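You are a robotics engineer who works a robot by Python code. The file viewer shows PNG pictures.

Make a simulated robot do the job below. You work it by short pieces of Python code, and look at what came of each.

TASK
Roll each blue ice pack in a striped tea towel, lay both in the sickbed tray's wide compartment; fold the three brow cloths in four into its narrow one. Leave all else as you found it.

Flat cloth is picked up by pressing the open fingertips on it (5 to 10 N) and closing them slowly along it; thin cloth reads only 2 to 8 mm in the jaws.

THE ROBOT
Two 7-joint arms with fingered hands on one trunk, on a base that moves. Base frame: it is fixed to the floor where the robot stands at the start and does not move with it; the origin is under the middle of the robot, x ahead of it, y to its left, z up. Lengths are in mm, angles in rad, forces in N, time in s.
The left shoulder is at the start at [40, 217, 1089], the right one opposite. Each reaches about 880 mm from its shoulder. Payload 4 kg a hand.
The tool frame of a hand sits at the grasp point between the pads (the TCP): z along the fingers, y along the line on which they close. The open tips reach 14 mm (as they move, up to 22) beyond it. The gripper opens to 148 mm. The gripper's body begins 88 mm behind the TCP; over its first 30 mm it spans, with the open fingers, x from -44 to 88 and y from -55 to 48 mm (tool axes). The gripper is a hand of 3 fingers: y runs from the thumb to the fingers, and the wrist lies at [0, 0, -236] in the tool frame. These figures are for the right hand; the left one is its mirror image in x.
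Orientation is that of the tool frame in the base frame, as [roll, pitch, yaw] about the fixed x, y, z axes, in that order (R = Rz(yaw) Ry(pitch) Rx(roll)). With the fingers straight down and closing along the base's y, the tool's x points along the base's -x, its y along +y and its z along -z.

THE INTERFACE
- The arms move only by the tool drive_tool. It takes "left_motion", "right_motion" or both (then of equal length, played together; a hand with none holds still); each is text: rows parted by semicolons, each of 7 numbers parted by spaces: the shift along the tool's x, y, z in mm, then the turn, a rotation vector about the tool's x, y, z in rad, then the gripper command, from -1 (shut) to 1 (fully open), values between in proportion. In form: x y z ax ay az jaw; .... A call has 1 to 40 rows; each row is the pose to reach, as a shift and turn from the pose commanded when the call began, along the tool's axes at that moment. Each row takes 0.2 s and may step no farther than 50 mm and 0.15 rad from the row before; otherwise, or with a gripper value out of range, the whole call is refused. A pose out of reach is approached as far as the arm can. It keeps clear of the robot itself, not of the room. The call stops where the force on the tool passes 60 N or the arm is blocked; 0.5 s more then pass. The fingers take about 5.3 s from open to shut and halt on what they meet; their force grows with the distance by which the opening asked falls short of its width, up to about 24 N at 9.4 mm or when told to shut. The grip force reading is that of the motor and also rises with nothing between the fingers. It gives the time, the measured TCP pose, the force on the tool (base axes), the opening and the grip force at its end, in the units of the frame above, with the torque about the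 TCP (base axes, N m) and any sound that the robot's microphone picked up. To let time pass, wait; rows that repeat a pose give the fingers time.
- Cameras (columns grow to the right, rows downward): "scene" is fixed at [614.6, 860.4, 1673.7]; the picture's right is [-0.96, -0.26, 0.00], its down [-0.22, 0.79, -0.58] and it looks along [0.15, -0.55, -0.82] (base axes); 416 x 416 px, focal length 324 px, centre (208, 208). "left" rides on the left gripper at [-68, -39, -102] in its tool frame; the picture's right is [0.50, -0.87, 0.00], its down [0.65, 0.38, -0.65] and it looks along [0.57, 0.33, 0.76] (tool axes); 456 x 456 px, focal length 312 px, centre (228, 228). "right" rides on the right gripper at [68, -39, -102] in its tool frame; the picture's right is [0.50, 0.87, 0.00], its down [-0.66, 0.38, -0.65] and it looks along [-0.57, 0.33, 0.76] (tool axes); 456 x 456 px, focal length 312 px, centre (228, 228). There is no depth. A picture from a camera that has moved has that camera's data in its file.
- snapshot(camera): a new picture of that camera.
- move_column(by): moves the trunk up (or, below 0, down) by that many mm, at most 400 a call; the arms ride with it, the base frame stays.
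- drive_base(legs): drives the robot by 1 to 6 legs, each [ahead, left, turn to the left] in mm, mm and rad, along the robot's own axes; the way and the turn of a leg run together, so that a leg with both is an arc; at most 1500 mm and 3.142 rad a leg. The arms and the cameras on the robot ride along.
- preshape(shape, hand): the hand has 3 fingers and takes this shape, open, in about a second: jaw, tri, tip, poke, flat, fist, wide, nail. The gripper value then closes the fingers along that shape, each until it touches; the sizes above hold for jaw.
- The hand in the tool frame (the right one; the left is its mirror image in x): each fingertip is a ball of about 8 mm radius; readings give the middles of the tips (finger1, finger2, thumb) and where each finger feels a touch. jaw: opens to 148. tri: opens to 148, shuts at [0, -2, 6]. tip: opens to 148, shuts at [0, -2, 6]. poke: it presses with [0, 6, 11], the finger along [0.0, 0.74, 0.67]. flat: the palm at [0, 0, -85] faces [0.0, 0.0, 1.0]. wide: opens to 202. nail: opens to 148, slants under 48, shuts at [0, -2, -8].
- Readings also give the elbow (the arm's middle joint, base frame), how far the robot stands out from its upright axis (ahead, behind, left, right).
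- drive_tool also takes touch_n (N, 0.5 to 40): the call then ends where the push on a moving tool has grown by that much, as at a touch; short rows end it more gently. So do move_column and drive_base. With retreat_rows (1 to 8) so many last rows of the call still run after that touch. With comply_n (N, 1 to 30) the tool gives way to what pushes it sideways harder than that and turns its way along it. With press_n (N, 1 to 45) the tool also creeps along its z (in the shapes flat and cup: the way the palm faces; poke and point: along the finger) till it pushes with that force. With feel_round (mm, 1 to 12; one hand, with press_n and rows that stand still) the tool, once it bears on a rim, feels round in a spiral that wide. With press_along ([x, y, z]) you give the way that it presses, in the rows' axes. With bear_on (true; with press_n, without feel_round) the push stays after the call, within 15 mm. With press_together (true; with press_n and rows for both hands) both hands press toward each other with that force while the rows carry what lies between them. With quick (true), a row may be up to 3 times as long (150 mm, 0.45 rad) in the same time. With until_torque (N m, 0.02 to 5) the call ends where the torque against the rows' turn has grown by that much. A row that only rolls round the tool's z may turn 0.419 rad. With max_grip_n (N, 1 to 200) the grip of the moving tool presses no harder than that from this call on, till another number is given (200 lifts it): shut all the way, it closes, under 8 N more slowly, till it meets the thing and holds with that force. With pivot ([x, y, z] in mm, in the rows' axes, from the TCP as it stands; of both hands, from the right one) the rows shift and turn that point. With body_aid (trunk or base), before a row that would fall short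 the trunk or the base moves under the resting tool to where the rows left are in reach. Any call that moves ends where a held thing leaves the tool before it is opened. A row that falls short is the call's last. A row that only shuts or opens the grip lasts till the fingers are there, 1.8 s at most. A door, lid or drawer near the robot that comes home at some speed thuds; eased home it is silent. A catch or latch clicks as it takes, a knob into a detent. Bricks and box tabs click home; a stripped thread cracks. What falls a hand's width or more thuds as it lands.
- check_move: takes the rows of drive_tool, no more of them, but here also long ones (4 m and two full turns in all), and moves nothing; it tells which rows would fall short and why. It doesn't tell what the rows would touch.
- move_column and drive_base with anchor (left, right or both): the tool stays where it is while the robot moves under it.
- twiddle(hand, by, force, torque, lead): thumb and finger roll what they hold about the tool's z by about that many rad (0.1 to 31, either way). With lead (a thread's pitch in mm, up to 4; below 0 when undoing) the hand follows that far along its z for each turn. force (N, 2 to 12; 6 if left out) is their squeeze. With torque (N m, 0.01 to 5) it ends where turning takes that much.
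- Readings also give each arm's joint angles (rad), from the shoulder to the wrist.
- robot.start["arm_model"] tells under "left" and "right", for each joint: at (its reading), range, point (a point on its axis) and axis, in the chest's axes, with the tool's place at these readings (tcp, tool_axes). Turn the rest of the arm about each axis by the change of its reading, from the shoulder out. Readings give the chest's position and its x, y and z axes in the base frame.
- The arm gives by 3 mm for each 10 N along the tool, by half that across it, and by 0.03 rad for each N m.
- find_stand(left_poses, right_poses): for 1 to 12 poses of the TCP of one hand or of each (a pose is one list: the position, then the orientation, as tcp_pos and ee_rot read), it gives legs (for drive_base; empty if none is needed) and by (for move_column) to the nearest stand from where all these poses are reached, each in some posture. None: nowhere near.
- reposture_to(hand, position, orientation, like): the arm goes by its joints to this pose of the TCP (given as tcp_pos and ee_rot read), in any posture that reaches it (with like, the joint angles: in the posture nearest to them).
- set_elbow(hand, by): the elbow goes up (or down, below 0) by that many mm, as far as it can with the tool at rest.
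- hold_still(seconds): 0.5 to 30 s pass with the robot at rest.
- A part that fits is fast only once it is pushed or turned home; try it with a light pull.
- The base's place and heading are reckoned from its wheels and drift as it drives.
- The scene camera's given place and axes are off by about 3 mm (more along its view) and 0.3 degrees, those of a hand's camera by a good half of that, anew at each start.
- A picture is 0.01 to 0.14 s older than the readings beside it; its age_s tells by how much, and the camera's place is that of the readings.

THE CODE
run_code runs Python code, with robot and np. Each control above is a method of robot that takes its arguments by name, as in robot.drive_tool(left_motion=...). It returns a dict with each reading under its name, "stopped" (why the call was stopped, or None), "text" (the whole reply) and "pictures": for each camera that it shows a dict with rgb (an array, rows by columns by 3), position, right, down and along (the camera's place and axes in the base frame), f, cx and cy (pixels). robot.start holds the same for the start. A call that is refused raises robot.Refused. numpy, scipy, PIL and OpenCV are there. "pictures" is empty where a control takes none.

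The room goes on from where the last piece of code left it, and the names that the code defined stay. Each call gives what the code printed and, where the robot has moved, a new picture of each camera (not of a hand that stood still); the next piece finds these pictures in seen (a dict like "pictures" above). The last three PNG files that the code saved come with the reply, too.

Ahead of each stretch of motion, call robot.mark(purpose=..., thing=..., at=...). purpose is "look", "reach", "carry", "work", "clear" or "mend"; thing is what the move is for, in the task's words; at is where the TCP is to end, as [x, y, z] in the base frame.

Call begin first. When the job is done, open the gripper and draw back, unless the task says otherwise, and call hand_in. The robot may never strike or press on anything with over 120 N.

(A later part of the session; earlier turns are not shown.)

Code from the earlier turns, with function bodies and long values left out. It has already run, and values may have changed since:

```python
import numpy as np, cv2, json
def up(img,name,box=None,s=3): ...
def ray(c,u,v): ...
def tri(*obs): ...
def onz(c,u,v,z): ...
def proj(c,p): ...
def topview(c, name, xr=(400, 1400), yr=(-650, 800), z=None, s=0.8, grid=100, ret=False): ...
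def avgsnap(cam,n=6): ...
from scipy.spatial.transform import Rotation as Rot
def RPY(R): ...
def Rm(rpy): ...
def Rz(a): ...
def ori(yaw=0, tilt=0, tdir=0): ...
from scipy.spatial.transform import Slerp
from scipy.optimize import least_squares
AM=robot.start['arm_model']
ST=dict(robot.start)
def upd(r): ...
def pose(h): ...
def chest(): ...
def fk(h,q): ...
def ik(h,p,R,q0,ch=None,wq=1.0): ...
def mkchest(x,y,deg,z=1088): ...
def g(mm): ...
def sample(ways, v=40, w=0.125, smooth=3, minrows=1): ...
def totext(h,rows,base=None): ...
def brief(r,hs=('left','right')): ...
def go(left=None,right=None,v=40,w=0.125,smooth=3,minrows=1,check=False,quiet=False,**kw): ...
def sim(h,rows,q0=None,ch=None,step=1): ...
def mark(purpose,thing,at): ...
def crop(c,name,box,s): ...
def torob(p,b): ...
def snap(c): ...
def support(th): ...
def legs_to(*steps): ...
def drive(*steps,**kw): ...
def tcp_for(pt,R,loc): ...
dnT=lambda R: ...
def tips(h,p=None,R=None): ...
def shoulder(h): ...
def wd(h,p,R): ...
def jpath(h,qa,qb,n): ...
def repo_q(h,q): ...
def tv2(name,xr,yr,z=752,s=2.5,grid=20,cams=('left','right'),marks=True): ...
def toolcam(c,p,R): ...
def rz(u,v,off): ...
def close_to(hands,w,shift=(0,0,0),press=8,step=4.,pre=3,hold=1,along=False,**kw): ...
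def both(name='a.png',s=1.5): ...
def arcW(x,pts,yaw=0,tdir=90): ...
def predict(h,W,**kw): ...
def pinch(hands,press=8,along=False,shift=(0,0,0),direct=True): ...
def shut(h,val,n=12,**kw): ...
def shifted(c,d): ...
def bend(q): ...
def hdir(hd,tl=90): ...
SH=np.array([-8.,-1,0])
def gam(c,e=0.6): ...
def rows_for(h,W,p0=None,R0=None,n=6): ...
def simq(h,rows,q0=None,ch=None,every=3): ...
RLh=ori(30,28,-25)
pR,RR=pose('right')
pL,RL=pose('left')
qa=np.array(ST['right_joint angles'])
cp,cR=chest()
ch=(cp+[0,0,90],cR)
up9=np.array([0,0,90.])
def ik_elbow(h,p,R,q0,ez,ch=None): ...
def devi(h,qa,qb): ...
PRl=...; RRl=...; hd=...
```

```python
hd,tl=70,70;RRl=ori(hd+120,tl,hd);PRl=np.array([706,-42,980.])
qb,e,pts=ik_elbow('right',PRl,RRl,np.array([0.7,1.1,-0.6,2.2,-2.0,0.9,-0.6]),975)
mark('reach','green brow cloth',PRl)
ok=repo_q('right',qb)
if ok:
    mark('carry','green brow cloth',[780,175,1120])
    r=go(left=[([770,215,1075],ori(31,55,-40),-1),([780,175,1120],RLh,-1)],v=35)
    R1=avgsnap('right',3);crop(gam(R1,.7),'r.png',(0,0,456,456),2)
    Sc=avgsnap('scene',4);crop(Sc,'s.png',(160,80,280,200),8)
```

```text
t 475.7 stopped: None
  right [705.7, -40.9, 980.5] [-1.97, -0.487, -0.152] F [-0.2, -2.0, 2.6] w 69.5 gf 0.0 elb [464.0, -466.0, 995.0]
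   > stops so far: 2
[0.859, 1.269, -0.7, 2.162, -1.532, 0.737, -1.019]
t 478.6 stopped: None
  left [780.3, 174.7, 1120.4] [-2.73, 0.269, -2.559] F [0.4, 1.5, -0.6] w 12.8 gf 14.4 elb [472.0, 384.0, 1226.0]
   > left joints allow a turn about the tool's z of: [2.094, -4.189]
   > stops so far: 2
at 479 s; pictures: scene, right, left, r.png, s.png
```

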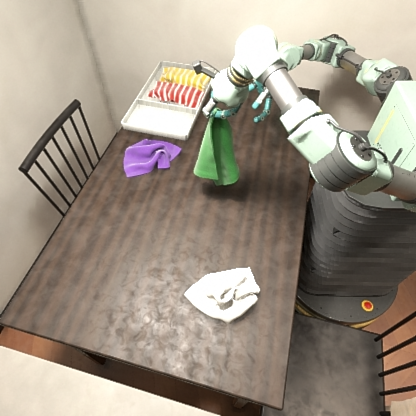

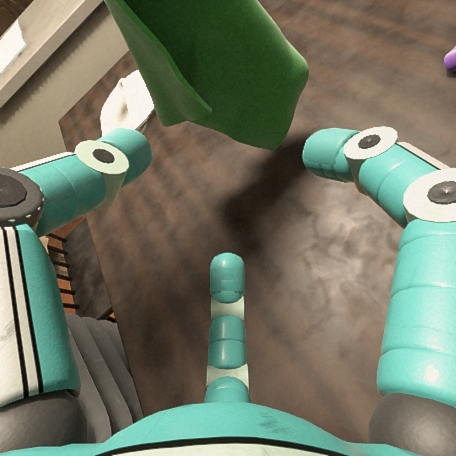

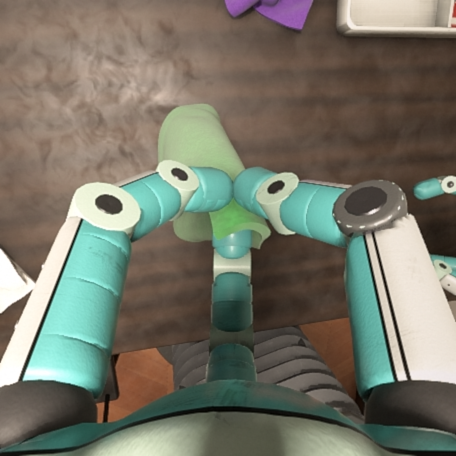

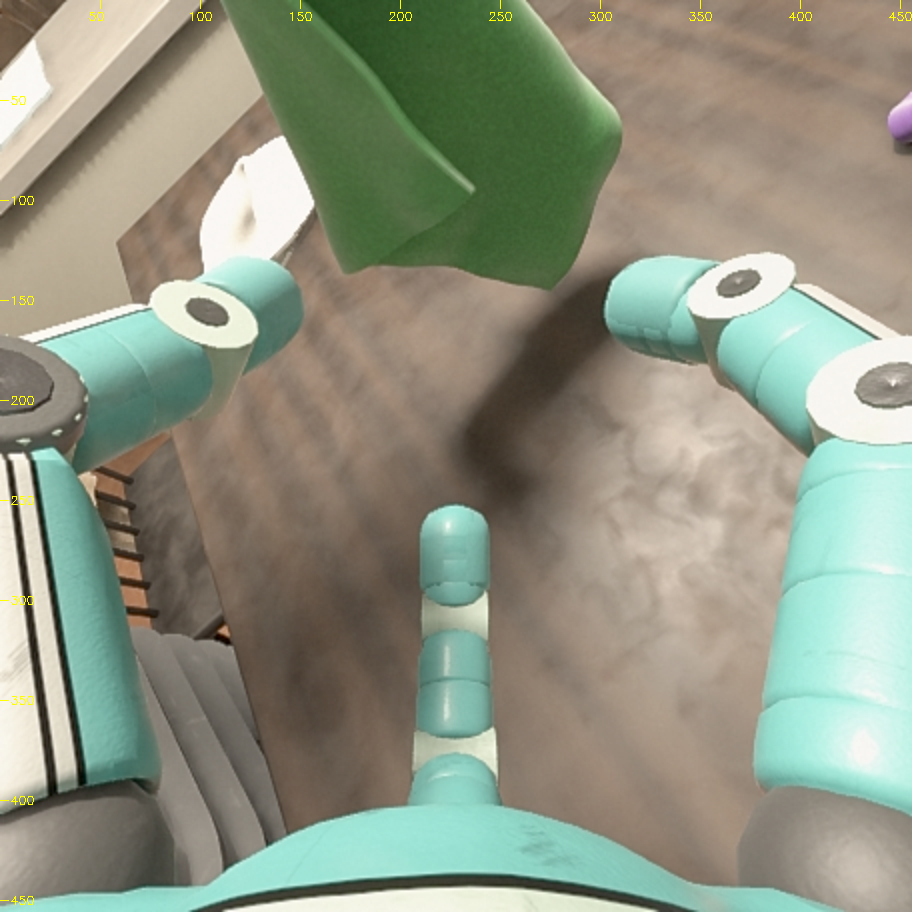

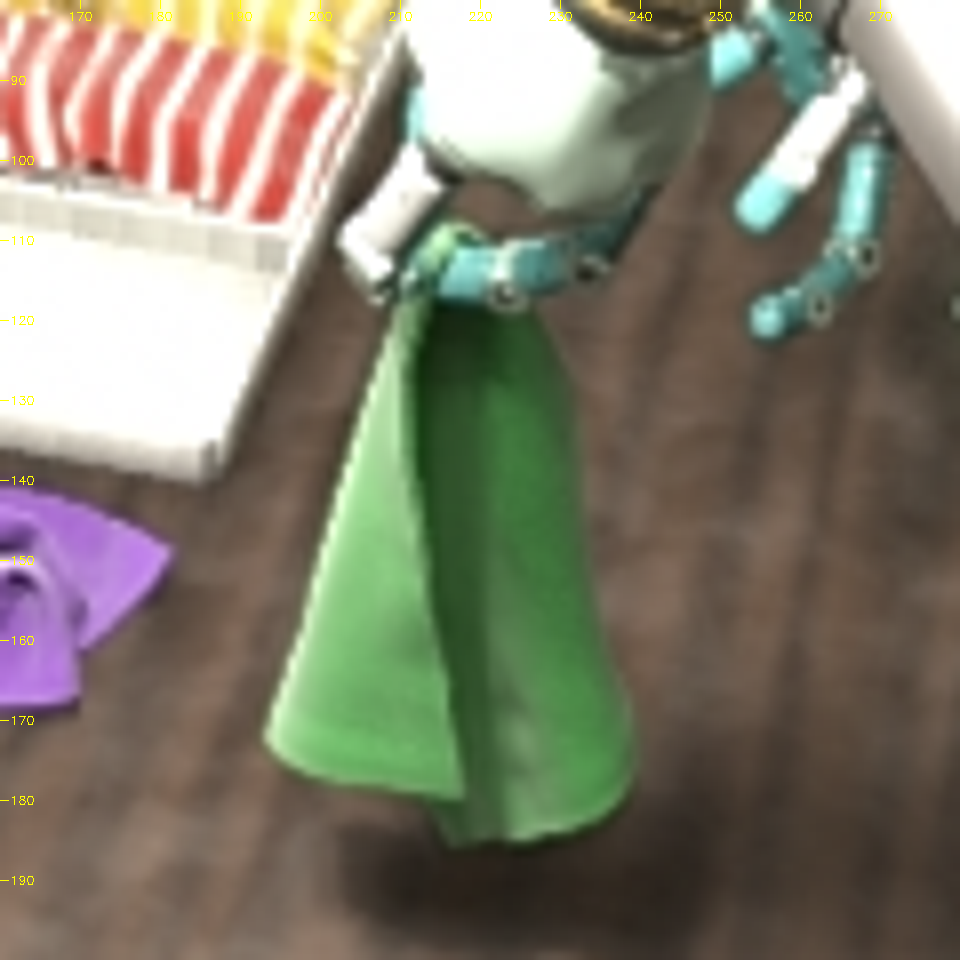

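```python
Ss=shifted(Sc,SH);pL,RL=pose('left')
print(tips('right'),[np.round(proj(Ss,t),1) for t in tips('right')])
lo=tri((R1,276,144),(Ss,217,186));print('low',lo,np.linalg.norm(lo[0]-pL))
f1=tri((R1,173,136),(Ss,239.5,175));print('fold near',f1,np.linalg.norm(f1[0]-pL))
f2=tri((R1,311,70),(Ss,193,172));print('fold far',f2,np.linalg.norm(f2[0]-pL))
o,d=ray(R1,236.5,94.5)
L1=avgsnap('left',3)
for t in range(240,400,20):
    q=o+t*d;print(t,q.round(),round(np.linalg.norm(q-pL)),round(np.linalg.norm(q-f1[0])),np.round(proj(L1,q)),np.round(proj(Ss,q)))
crop(gam(L1,.9),'l.png',(130,80,330,280),5)
crop(gam(R1,.5),'r.png',(100,0,330,160),5)
```

```text
[[ 748.5  -51.1  978.7]
 [ 683.3  -41.5  944.1]
 [ 692.2  -17.3 1013.2]] [array([238.7, 104.8]), array([256. , 118.2]), array([254.5, 105.2])]
low (array([772.9, 151.3, 779. ]), [5.3, 5.3]) 342.2809956746066
fold near (array([691.1, 167.5, 878.7]), [0.3, 0.3]) 257.73507716257797
fold far (array([853.2, 154.3, 829.7]), [0.7, 0.7]) 300.3948401687353
240 [753.  67. 937.] 215 132 [294. 191.] [229. 137.]
260 [756.  83. 925.] 217 117 [275. 188.] [227. 143.]
280 [759.  99. 913.] 222 103 [258. 185.] [224. 149.]
300 [762. 115. 902.] 228 91 [241. 182.] [222. 154.]
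320 [765. 130. 890.] 235 83 [225. 179.] [220. 160.]
340 [768. 146. 878.] 244 80 [210. 176.] [218. 166.]
360 [771. 162. 866.] 254 81 [195. 174.] [216. 171.]
380 [774. 178. 855.] 266 87 [181. 171.] [214. 177.]
at 481 s; pictures: l.png, r.png
```

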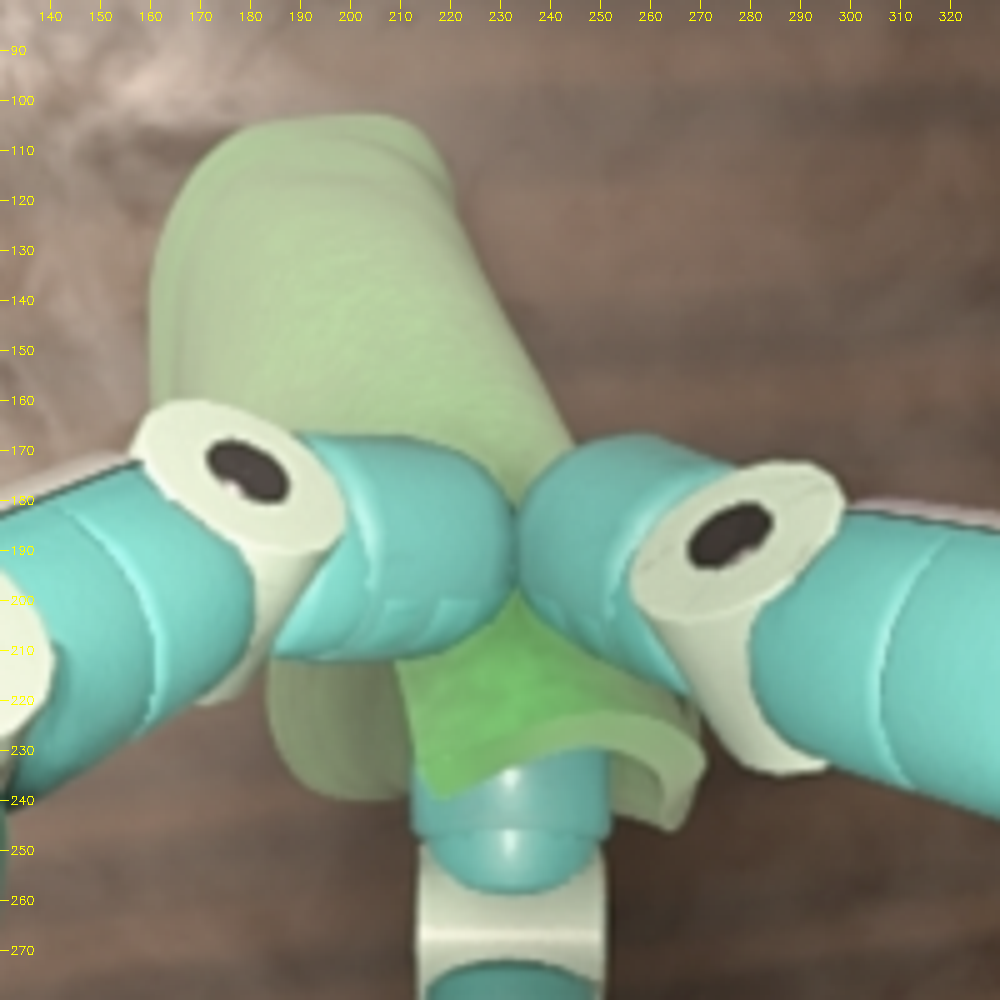

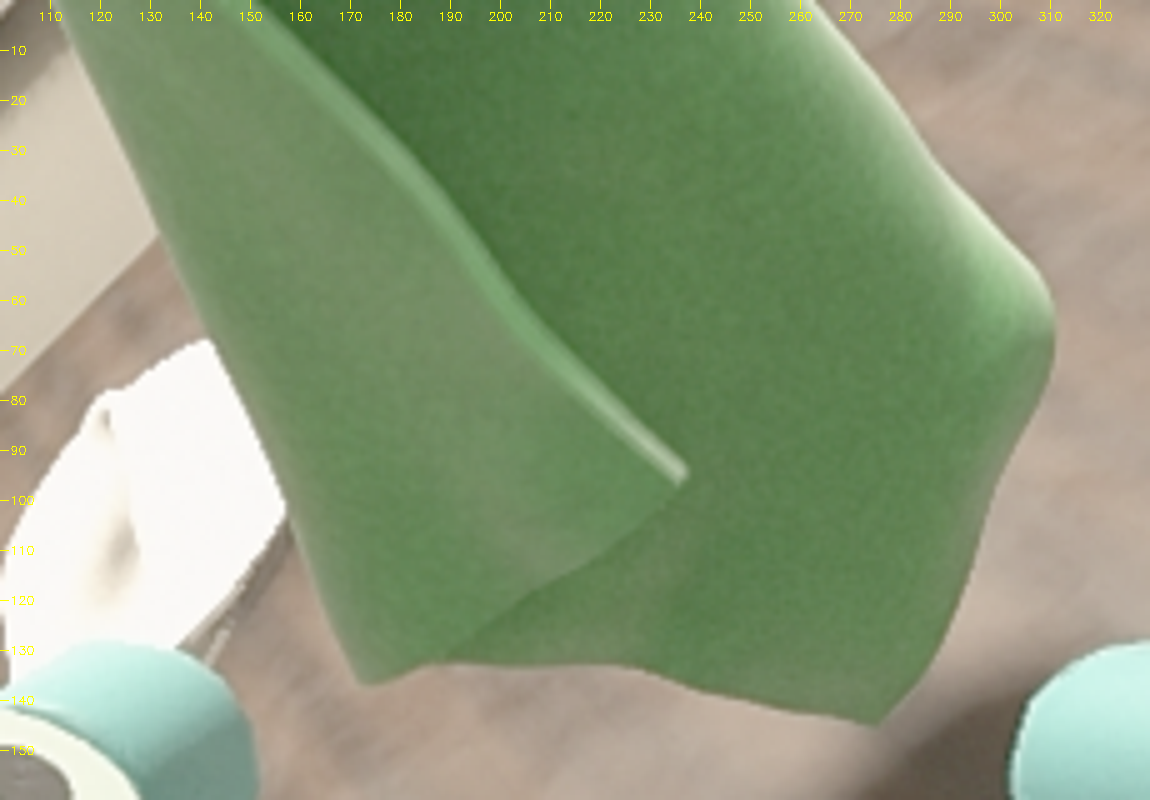

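```python
o,d=ray(Ss,218,180)
for t in range(1000,1120,20):
    q=o+t*d;print(t,q.round(),round(np.linalg.norm(q-pL)),np.round(proj(L1,q)))
WL=[([778,178,1120],ori(78,24,-10),-1),([775,180,1120],ori(125,20,5),-1)]
hd=68;RR2=ori(hd+120,78,hd)
WR=[([692,-10,945],ori(hd+120,74,hd),g(58)),([682,35,912],RR2,g(54))]
predict('left',WL);predict('right',WR)
mark('reach','green brow cloth',[682,35,912])
r=go(left=WL,right=WR,v=35,w=0.14)
R2=avgsnap('right',3);crop(gam(R2,.6),'r.png',(0,0,456,456),2)
Sc=avgsnap('scene',4);crop(Sc,'s.png',(160,80,280,200),8)
```

```text
1000 [747. 231. 909.] 222 [136. 204.]
1020 [750. 218. 893.] 233 [148. 198.]
1040 [753. 206. 878.] 246 [160. 193.]
1060 [756. 193. 863.] 259 [170. 188.]
1080 [758. 181. 847.] 274 [180. 183.]
1100 [761. 168. 832.] 289 [189. 179.]
left elbow end [ 485.  325. 1238.] min z [ 475.  380. 1224.] min y [ 485.  325. 1238.] max y 380.0 err 0.0 q [2.07, 0.06, -1.51, 0.96, -2.14, 2.05, 0.6]
right elbow end [ 477. -425.  901.] min z [ 477. -425.  901.] min y [ 469. -466.  986.] max y -425.0 err 0.0 q [0.59, 1.03, -0.7, 2.27, -2.16, 0.54, -0.58]
t 484.6 stopped: None
  left [774.5, 180.0, 1120.2] [-2.834, -0.168, -0.986] F [0.6, 0.6, -0.2] w 11.7 gf 13.9 elb [482.0, 329.0, 1239.0]
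  right [682.1, 35.0, 912.5] [-1.812, -0.517, -0.265] F [-0.2, -1.8, 3.2] w 53.0 gf 0.0 elb [476.0, -427.0, 912.0]
   > left joints allow a turn about the tool's z of: [3.665, -2.618]
   > right joints allow a turn about the tool's z of: [4.712, -3.316]
   > stops so far: 2
at 485 s; pictures: scene, right, left, r.png, s.png
```

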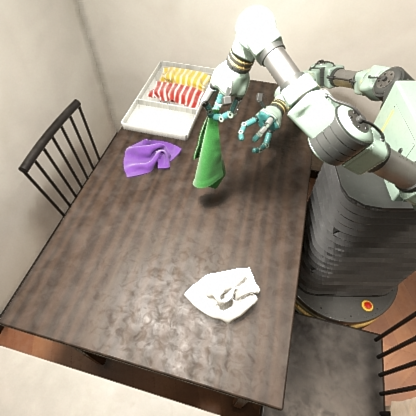

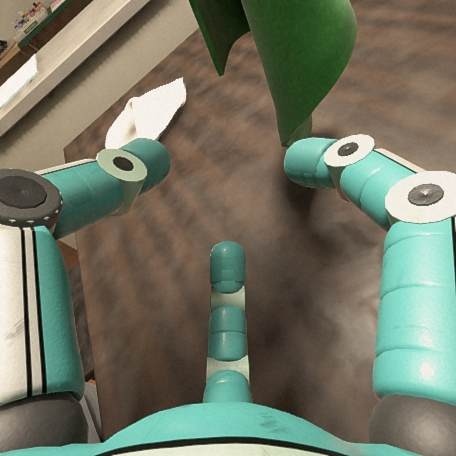

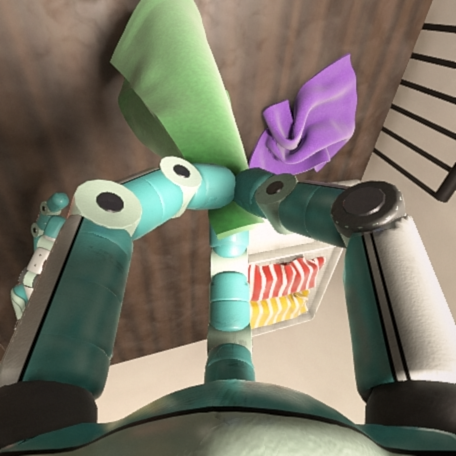

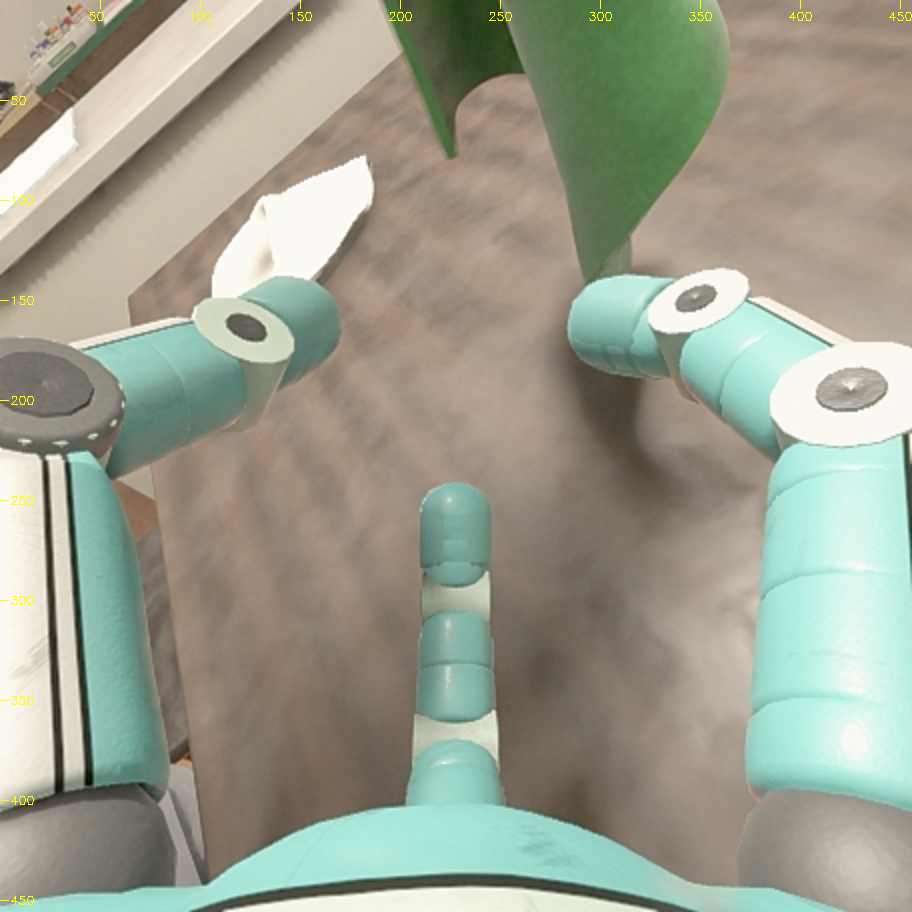

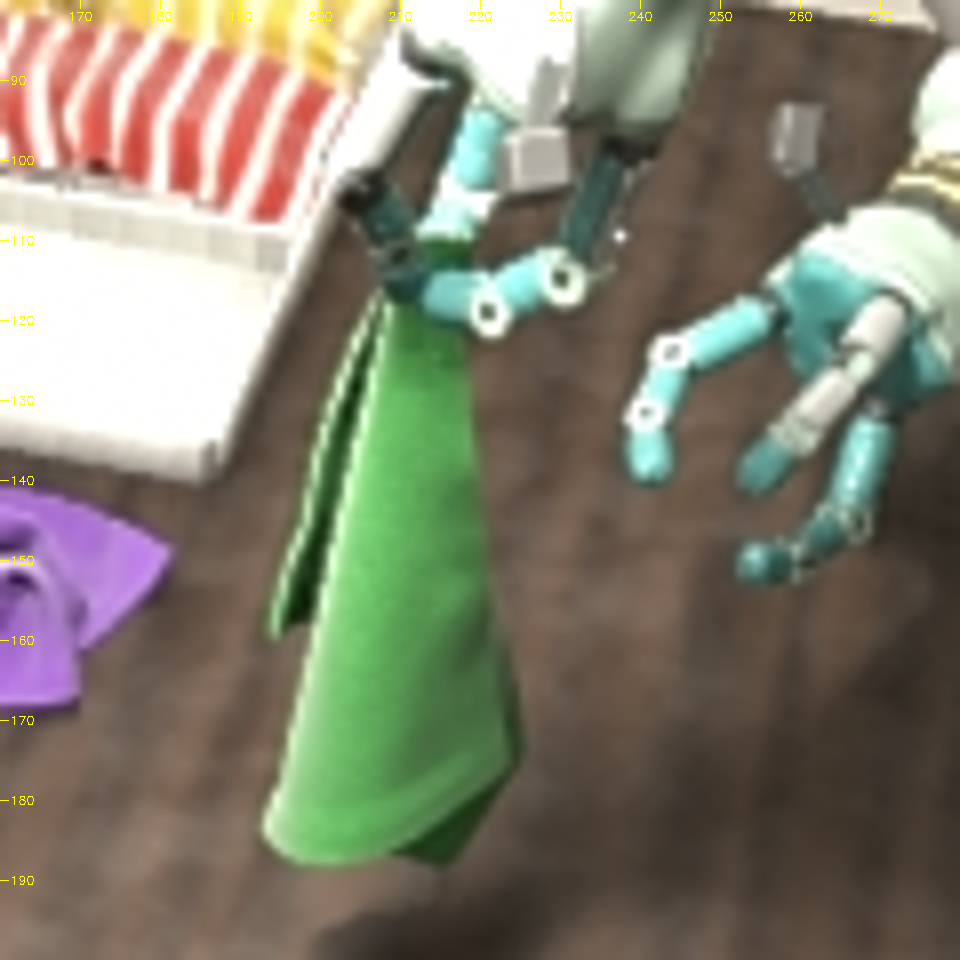

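```python
L2=snap('left');Ss=shifted(Sc,SH)
crop(gam(L2,.7),'l.png',(90,0,290,260),4)
K=tri((R2,226,78),(L2,110.5,62));print(K,np.round(proj(Ss,K[0]),1),np.linalg.norm(K[0]-pose('left')[0]))
print('fold',tri((R2,250,37),(Ss,198,187)))
print(tri((L2,140,0),(Ss,212,184)),tri((L2,125,25),(Ss,219,179)))
print(ST['left_fingertips'],ST['left_width'])
```

```text
(array([745.3, 184.7, 882.4]), [1.2, 1.2]) [221.9 174.8] 239.63215560521095
fold (array([803.5, 246. , 869.6]), [5.0, 5.0])
(array([771.4, 232.1, 884.8]), [5.6, 5.6]) (array([754.9, 214.3, 893.7]), [7.0, 7.0])
[[-7.9, 1.8, 3.5], [7.1, 5.1, 3.9], [0.0, -10.3, 3.7]] 11.7
at 487 s; pictures: l.png
```

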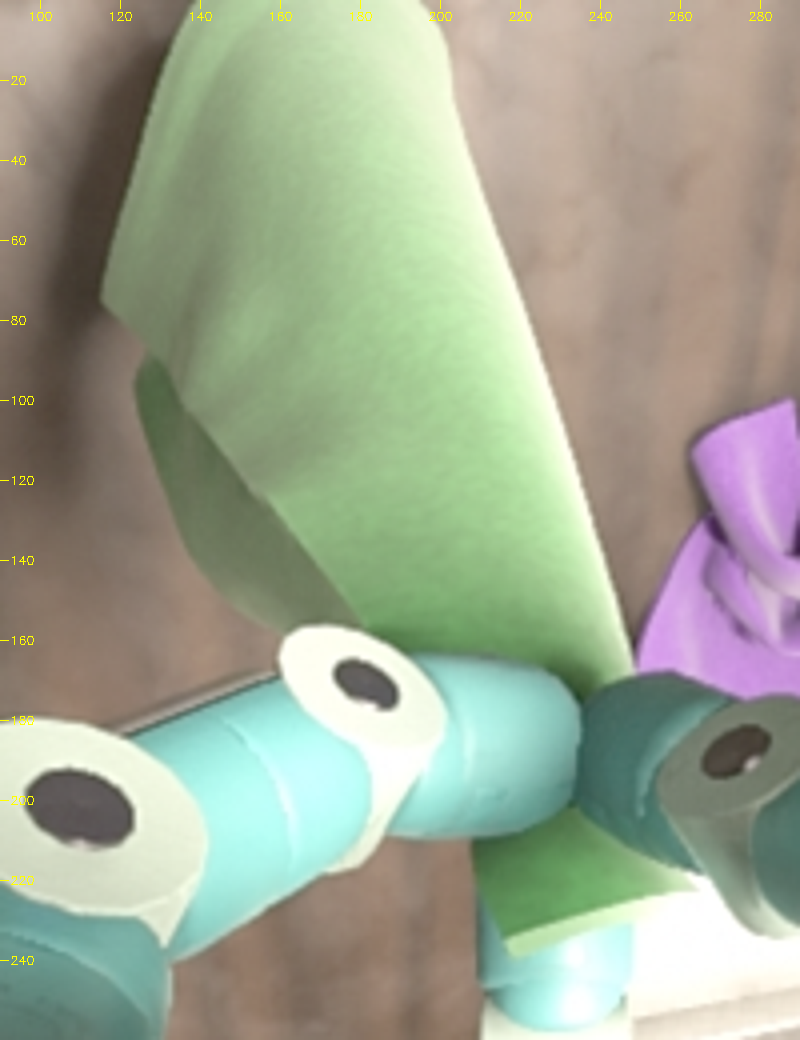

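```python
def lowest_green(c,box,key):
    a=c['rgb'].astype(int)[box[1]:box[3],box[0]:box[2]];m=(a[...,1]>a[...,0]+8)&(a[...,1]>a[...,2]+12)
    v,u=np.nonzero(m);i=np.argmax(u*key[0]+v*key[1]);return u[i]+box[0]+.5,v[i]+box[1]+.5
for k in range(4):
    a=snap('right');b=snap('left');u=lowest_green(a,(180,20,255,130),(0,1));v=lowest_green(b,(80,30,150,100),(-1,0.3));print(u,v,tri((a,*u),(b,*v)))
R2=a;L2=b
crop(gam(R2,.6),'r.png',(150,0,380,170),4)
```

```text
(np.float64(228.5), np.float64(76.5)) (np.float64(118.5), np.float64(78.5)) (array([747.6, 172.5, 887.3]), [3.8, 3.8])
(np.float64(228.5), np.float64(76.5)) (np.float64(118.5), np.float64(78.5)) (array([747.6, 172.5, 887.3]), [3.8, 3.8])
(np.float64(228.5), np.float64(76.5)) (np.float64(117.5), np.float64(76.5)) (array([747.5, 173.9, 886.6]), [3.3, 3.3])
(np.float64(228.5), np.float64(76.5)) (np.float64(117.5), np.float64(75.5)) (array([747.7, 174.7, 886.2]), [3.3, 3.3])
at 489 s; pictures: r.png
```

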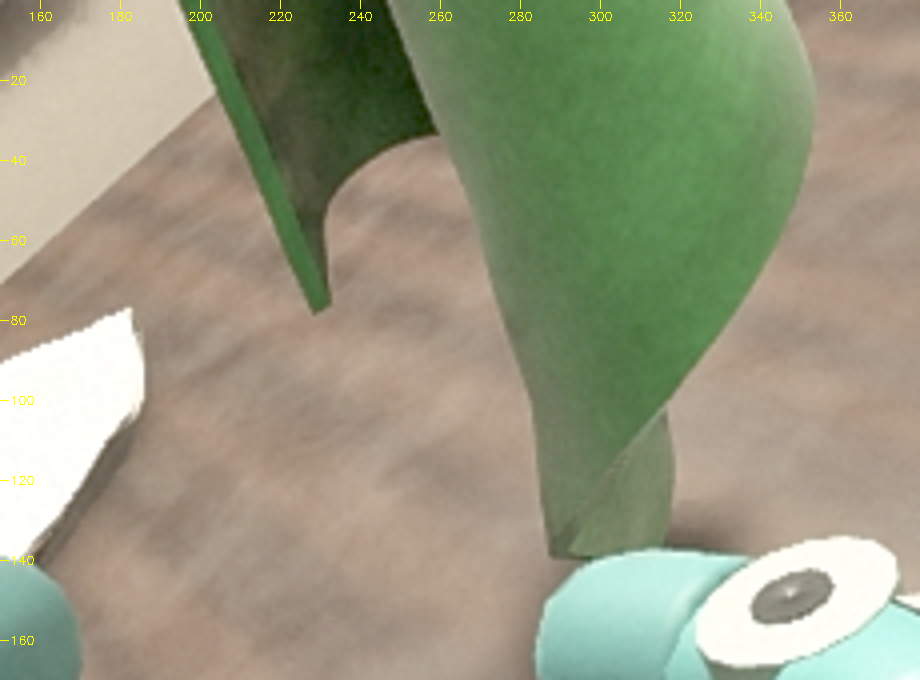

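```python
G=np.array([755.7,189.5,899])
for hd,tl in((55,80),(62,80),(68,80),(62,72)):
    RG=ori(hd+120,tl,hd);d=hdir(hd,tl)
    W=[(G-75*d,RG,g(44)),(G-3*d,RG,g(42))];print(hd,tl)
    simq('right',rows_for('right',W),every=2)
```

```text
55 80
[693.0, 66.0, 912.0] err 0.0 [0.59, 0.88, -0.68, 2.29, -2.5, 0.71, -0.4] elbow [493.0, -386.0, 866.0]
[713.0, 129.0, 912.0] err 6.8 [0.43, 0.32, -0.35, 2.24, -2.83, 1.22, -0.83] elbow [466.0, -224.0, 753.0]
[754.0, 187.0, 900.0] err 9.5 [0.53, 0.23, -0.46, 2.0, -2.83, 1.08, -0.83] elbow [491.0, -181.0, 764.0]
62 80
[695.0, 65.0, 912.0] err 0.0 [0.63, 0.91, -0.72, 2.25, -2.37, 0.63, -0.47] elbow [496.0, -393.0, 879.0]
[721.0, 124.0, 912.0] err 0.0 [0.67, 0.68, -0.74, 2.16, -2.66, 0.8, -0.4] elbow [523.0, -320.0, 840.0]
[754.0, 187.0, 900.0] err 0.0 [0.75, 0.5, -0.81, 1.96, -2.69, 0.77, -0.44] elbow [547.0, -256.0, 832.0]
68 80
[697.0, 64.0, 912.0] err 0.0 [0.67, 0.94, -0.77, 2.21, -2.25, 0.57, -0.54] elbow [500.0, -398.0, 890.0]
[728.0, 121.0, 912.0] err 0.0 [0.76, 0.75, -0.82, 2.07, -2.33, 0.62, -0.55] elbow [534.0, -338.0, 868.0]
[755.0, 187.0, 900.0] err 0.0 [0.83, 0.56, -0.89, 1.89, -2.4, 0.63, -0.58] elbow [559.0, -271.0, 855.0]
62 72
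[695.0, 66.0, 916.0] err 0.0 [0.69, 0.92, -0.75, 2.26, -2.38, 0.7, -0.45] elbow [505.0, -392.0, 889.0]
[722.0, 127.0, 922.0] err 0.0 [0.85, 0.7, -0.83, 2.18, -2.64, 0.99, -0.37] elbow [554.0, -318.0, 879.0]
[754.0, 187.0, 900.0] err 0.0 [0.88, 0.53, -0.9, 1.97, -2.68, 0.94, -0.41] elbow [571.0, -257.0, 866.0]
at 489 s; pictures: none, as the robot has not moved
```

```python
hd,tl=64,76;RG=ori(hd+120,tl,hd);d=hdir(hd,tl)
mark('reach','green brow cloth',G-3*d)
r=go(right=[(G-58*d,RG,g(42))],v=32,smooth=2)
R3=snap('right');L3=snap('left');crop(gam(R3,.6),'r.png',(100,0,380,280),3.5)
print(np.round(proj(R3,[747,176,885])),np.round(proj(R3,G)),ST['right_joint angles'])
```

```text
t 490.9 stopped: None
  right [731.2, 138.9, 913.1] [-1.848, -0.503, -0.316] F [-0.1, -1.7, 2.9] w 42.0 gf 0.0 elb [544.0, -312.0, 865.0]
   > right joints allow a turn about the tool's z of: [3.142, -3.142]
   > stops so far: 2
[240. 180.] [228. 143.] [0.791, 0.679, -0.813, 2.117, -2.571, 0.834, -0.419]
at 491 s; pictures: scene, right, r.png
```

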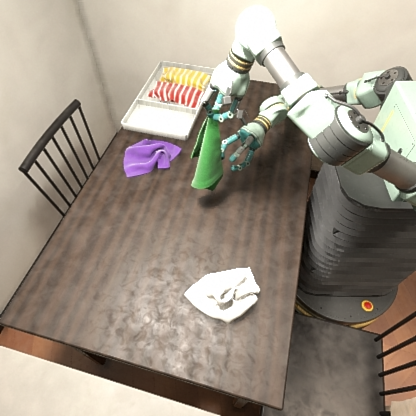

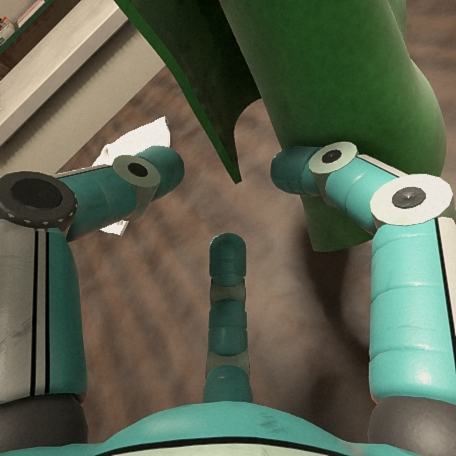

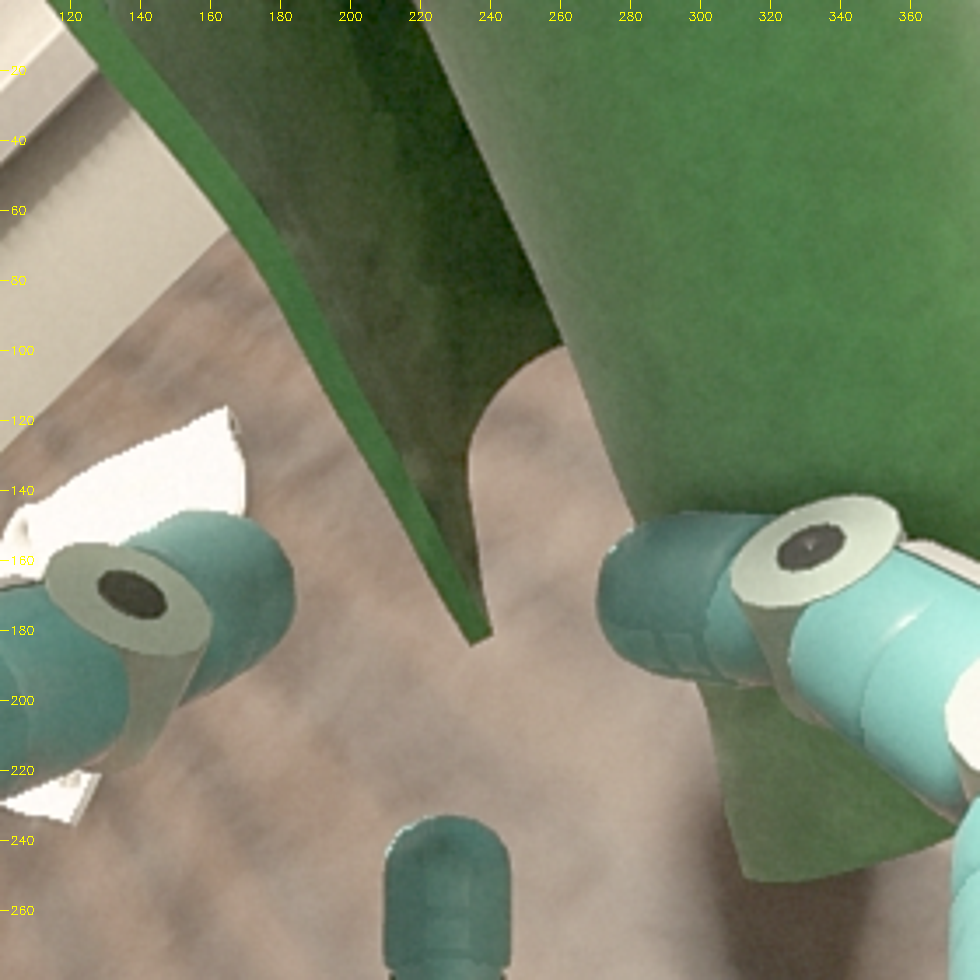

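```python
K=tri((R2,229,77),(R3,237,183));print(K)
r=go(right=[(G-1*d+[-1,0,0],RG,g(40))],v=19,smooth=2)
r=shut('right',-1,n=6,max_grip_n=14)
R4=snap('right');crop(gam(R4,.6),'r.png',(100,60,380,340),3.2)
```

```text
(array([744.4, 175.2, 885.5]), [0.2, 0.2])
t 494.4 stopped: None
  right [754.6, 188.8, 898.4] [-1.855, -0.504, -0.318] F [-0.1, -1.5, 2.9] w 39.6 gf 0.0 elb [560.0, -260.0, 855.0]
   > right joints allow a turn about the tool's z of: [4.363, -3.142]
   > stops so far: 2
t 498.2 stopped: None
  right [754.5, 188.8, 898.8] [-1.855, -0.506, -0.319] F [-0.2, -1.7, 3.4] w 13.2 gf 13.9 elb [560.0, -260.0, 855.0]
   > right joints allow a turn about the tool's z of: [4.363, -3.142]
   > stops so far: 2
[[6.9, 3.8, 2.8], [-7.4, 3.4, 2.9], [-0.3, -11.5, 3.9]]
at 498 s; pictures: scene, right, r.png
```

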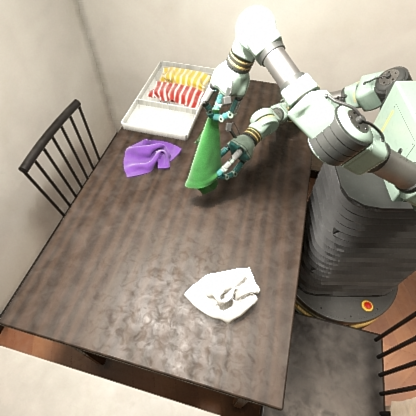

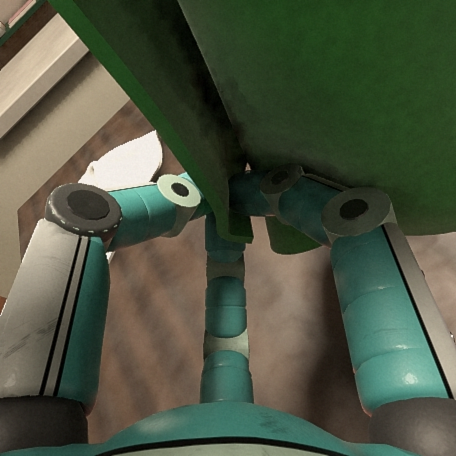

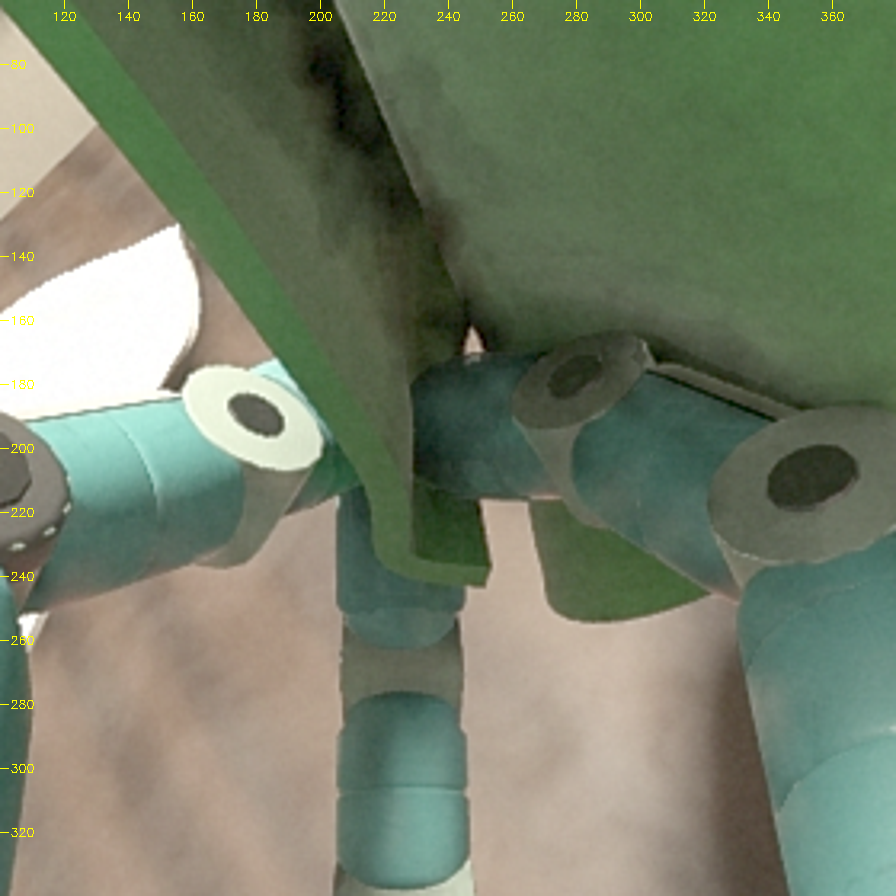

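```python
pL,RL=pose('left');pR,RR=pose('right');print(np.linalg.norm(pL-pR))
def slerp(A,B,s): return Slerp([0,1],Rot.from_matrix([A,B]))(s).as_matrix()
def oriT(psi,tx,ty):
    # lean: fingers point tx deg toward +x and ty deg toward +y
    return ori(psi,np.hypot(tx,ty),np.degrees(np.arctan2(ty,tx)))
Y0=130;D=219
def spread(mid1,RL1,RR1,D,n=6,e1=(0,1,0)):
    pL,RL=pose('left');pR,RR=pose('right');m0=(pL+pR)/2;e0=(pL-pR);d0=np.linalg.norm(e0);e0/=d0;e1=np.array(e1,float)
    rv=np.cross(e0,e1);rv=rv/np.linalg.norm(rv)*np.arccos(e0@e1);WL=[];WR=[]
    for s in np.linspace(0,1,n+1)[1:]:
        e=Rot.from_rotvec(rv*s).apply(e0);m=m0+(np.array(mid1)-m0)*[s*s,s,s];d=d0+(D-d0)*s-8*np.sin(np.pi*s)
        WL.append((m+e*d/2,slerp(RL,RL1,s),-1));WR.append((m-e*d/2,slerp(RR,RR1,s),-1))
    return WL,WR
WL,WR=spread([635,Y0,1030],oriT(210,12,-28),oriT(210,12,14),D)
def two(path,Y0,D,psiL=210,psiR=210,tl=-28,tr=14):
    return [([x,Y0+D/2,z],oriT(psiL,t,tl),-1) for x,z,t in path],[([x,Y0-D/2,z],oriT(psiR,t,tr),-1) for x,z,t in path]
A,B=two([(660,975,10),(760,880,0),(880,805,0),(800,835,15),(720,815,25),(672,775,28)],Y0,D)
print('L');simq('left',rows_for('left',WL+A),every=4);print('R');q=simq('right',rows_for('right',WR+B),every=4)
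```

```text
221.94271783503055
L
[773.0, 190.0, 1119.0] err 0.0 [2.06, 0.07, -1.5, 0.91, -2.14, 2.09, 0.66] elbow [486.0, 329.0, 1235.0]
[749.0, 224.0, 1103.0] err 0.0 [1.98, 0.2, -1.39, 0.98, -2.11, 2.18, 1.08] elbow [483.0, 380.0, 1210.0]
[695.0, 241.0, 1066.0] err 0.0 [1.77, 0.44, -1.13, 1.37, -2.1, 2.17, 1.77] elbow [464.0, 463.0, 1140.0]
[648.0, 240.0, 1002.0] err 0.0 [1.46, 0.57, -0.89, 1.74, -2.12, 2.08, 2.34] elbow [440.0, 507.0, 1044.0]
[735.0, 240.0, 904.0] err 0.0 [1.42, 0.38, -1.06, 1.22, -2.14, 2.01, 2.01] elbow [480.0, 451.0, 1022.0]
[850.0, 240.0, 824.0] err 31.2 [1.5, -0.03, -1.15, 0.19, -2.1, 1.85, 1.48] elbow [534.0, 307.0, 1045.0]
[760.0, 240.0, 825.0] err 0.0 [1.15, 0.46, -0.95, 1.47, -2.28, 1.62, 2.2] elbow [444.0, 469.0, 937.0]
[672.0, 240.0, 775.0] err 0.0 [0.84, 0.64, -0.88, 1.95, -2.46, 1.47, 2.44] elbow [357.0, 511.0, 872.0]
R
[753.0, 170.0, 903.0] err 0.0 [0.91, 0.59, -0.9, 1.97, -2.55, 0.91, -0.51] elbow [573.0, -278.0, 879.0]
[733.0, 99.0, 933.0] err 0.0 [1.23, 0.76, -1.03, 2.04, -2.28, 1.28, -0.75] elbow [596.0, -322.0, 980.0]
[687.0, 46.0, 983.0] err 0.0 [1.6, 0.77, -1.17, 2.07, -2.13, 1.72, -0.96] elbow [604.0, -323.0, 1080.0]
[648.0, 20.0, 1002.0] err 0.0 [1.82, 0.7, -1.31, 2.06, -2.06, 1.98, -1.1] elbow [605.0, -302.0, 1140.0]
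[735.0, 20.0, 904.0] err 0.0 [1.62, 0.68, -1.41, 1.71, -2.06, 1.83, -1.38] elbow [619.0, -289.0, 1079.0]
[850.0, 20.0, 824.0] err 0.0 [1.52, 0.48, -1.47, 1.05, -2.01, 1.72, -1.82] elbow [638.0, -218.0, 1044.0]
[760.0, 20.0, 825.0] err 0.0 [1.42, 0.72, -1.42, 1.92, -2.47, 1.63, -1.14] elbow [611.0, -305.0, 1019.0]
[672.0, 20.0, 775.0] err 0.0 [1.51, 0.72, -1.82, 2.31, -2.83, 1.59, -0.58] elbow [613.0, -303.0, 1032.0]
at 498 s; pictures: none, as the robot has not moved
```

```python
Y0=140
WL,WR=spread([650,Y0,1030],oriT(210,12,-28),oriT(210,10,14),D)
mark('work','green brow cloth',[650,Y0,1030])
r=go(left=WL,right=WR,v=35,w=0.14)
Sc=snap('scene');crop(Sc,'s.png',(180,100,320,260),6)
```

```text
t 501.7 stopped: None
  left [649.8, 249.8, 1029.5] [2.609, 0.063, 0.508] F [0.6, -0.3, 0.9] w 9.7 gf 13.8 elb [436.0, 512.0, 1066.0]
  right [649.8, 30.4, 1029.5] [-3.012, -0.279, 0.508] F [0.1, 1.3, 0.0] w 12.8 gf 14.1 elb [600.0, -292.0, 1163.0]
   > left joints allow a turn about the tool's z of: [5.411, -1.047]
   > right joints allow a turn about the tool's z of: [4.712, -1.92]
   > stops so far: 2
at 502 s; pictures: scene, right, left, s.png
```

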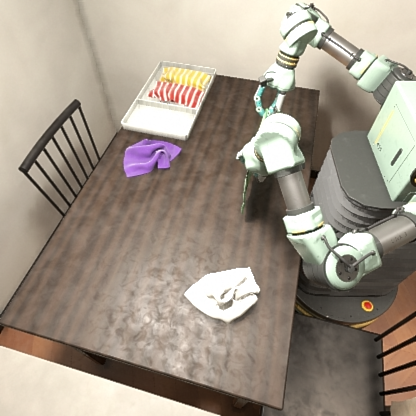

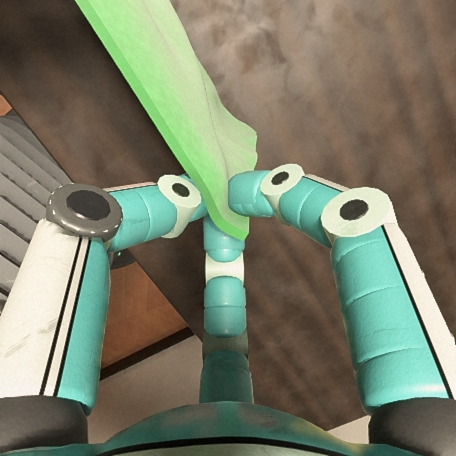

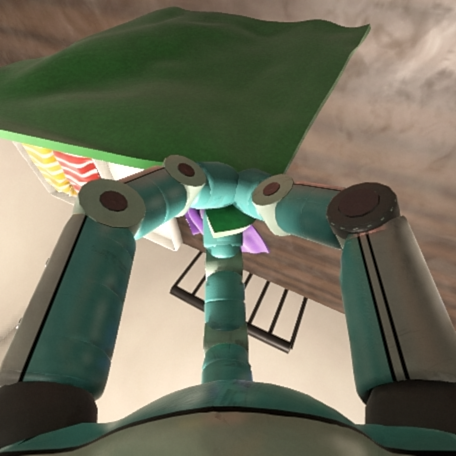

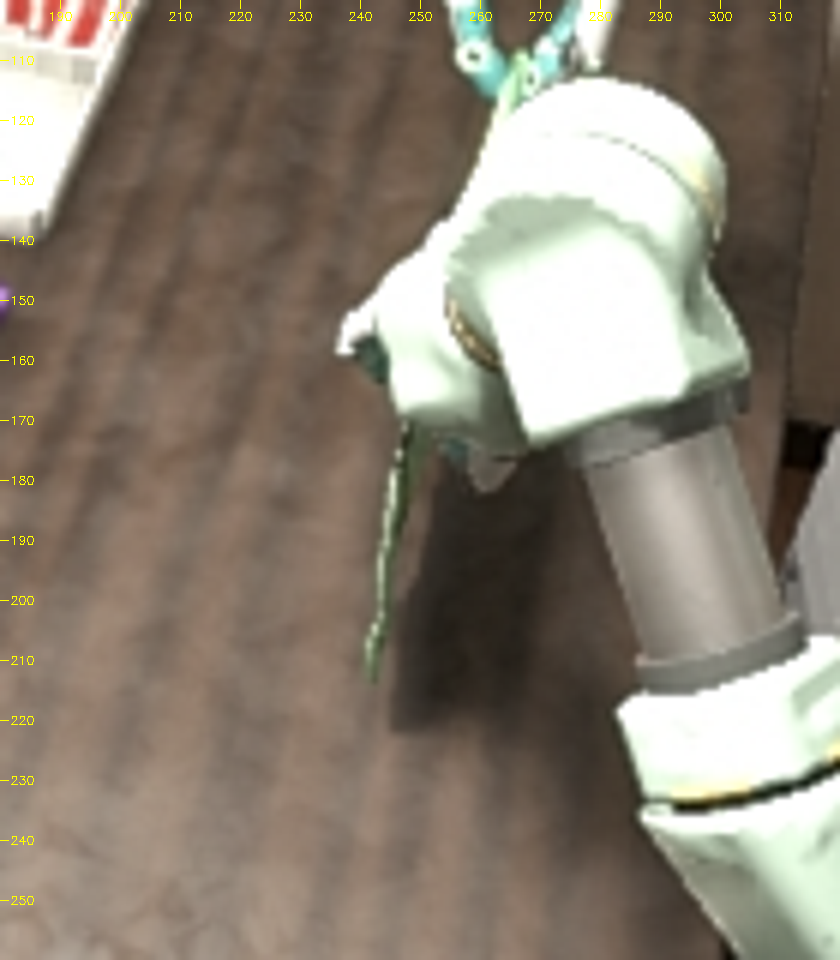

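```python
A,B=two([(675,987,12),(775,893,14),(885,812,18),(885,815,18),(835,840,18),(765,832,18)],Y0,D)
predict('left',A);predict('right',B)
mark('work','green brow cloth',[765,Y0,832])
r=go(left=A,right=B,v=[26,26,26,8,22,22])
Sc=snap('scene');crop(Sc,'s.png',(170,120,290,240),8)
tv2('c.png',(620,900),(-20,300),z=754,s=2.2,grid=20)
```

```text
left elbow end [451. 467. 949.] min z [451. 467. 949.] min y [ 518.  363. 1009.] max y 510.0 err 0.0 q [1.18, 0.45, -0.96, 1.39, -2.25, 1.66, 2.13]
right elbow end [ 616. -294. 1036.] min z [ 630. -251. 1033.] min y [ 611. -295. 1123.] max y -251.0 err 0.0 q [1.48, 0.69, -1.48, 1.86, -2.37, 1.59, -1.14]
t 506.6 stopped: None
  left [765.1, 250.2, 832.5] [2.56, -0.026, 0.531] F [1.0, -0.6, 0.9] w 9.0 gf 13.9 elb [448.0, 474.0, 956.0]
  right [764.9, 30.4, 831.8] [-3.086, -0.391, 0.511] F [0.0, 1.0, -0.1] w 12.8 gf 13.9 elb [614.0, -295.0, 1040.0]
   > left joints allow a turn about the tool's z of: [5.236, -1.222]
   > right joints allow a turn about the tool's z of: [4.538, -2.094]
   > stops so far: 2
at 507 s; pictures: scene, right, left, s.png, c.png
```

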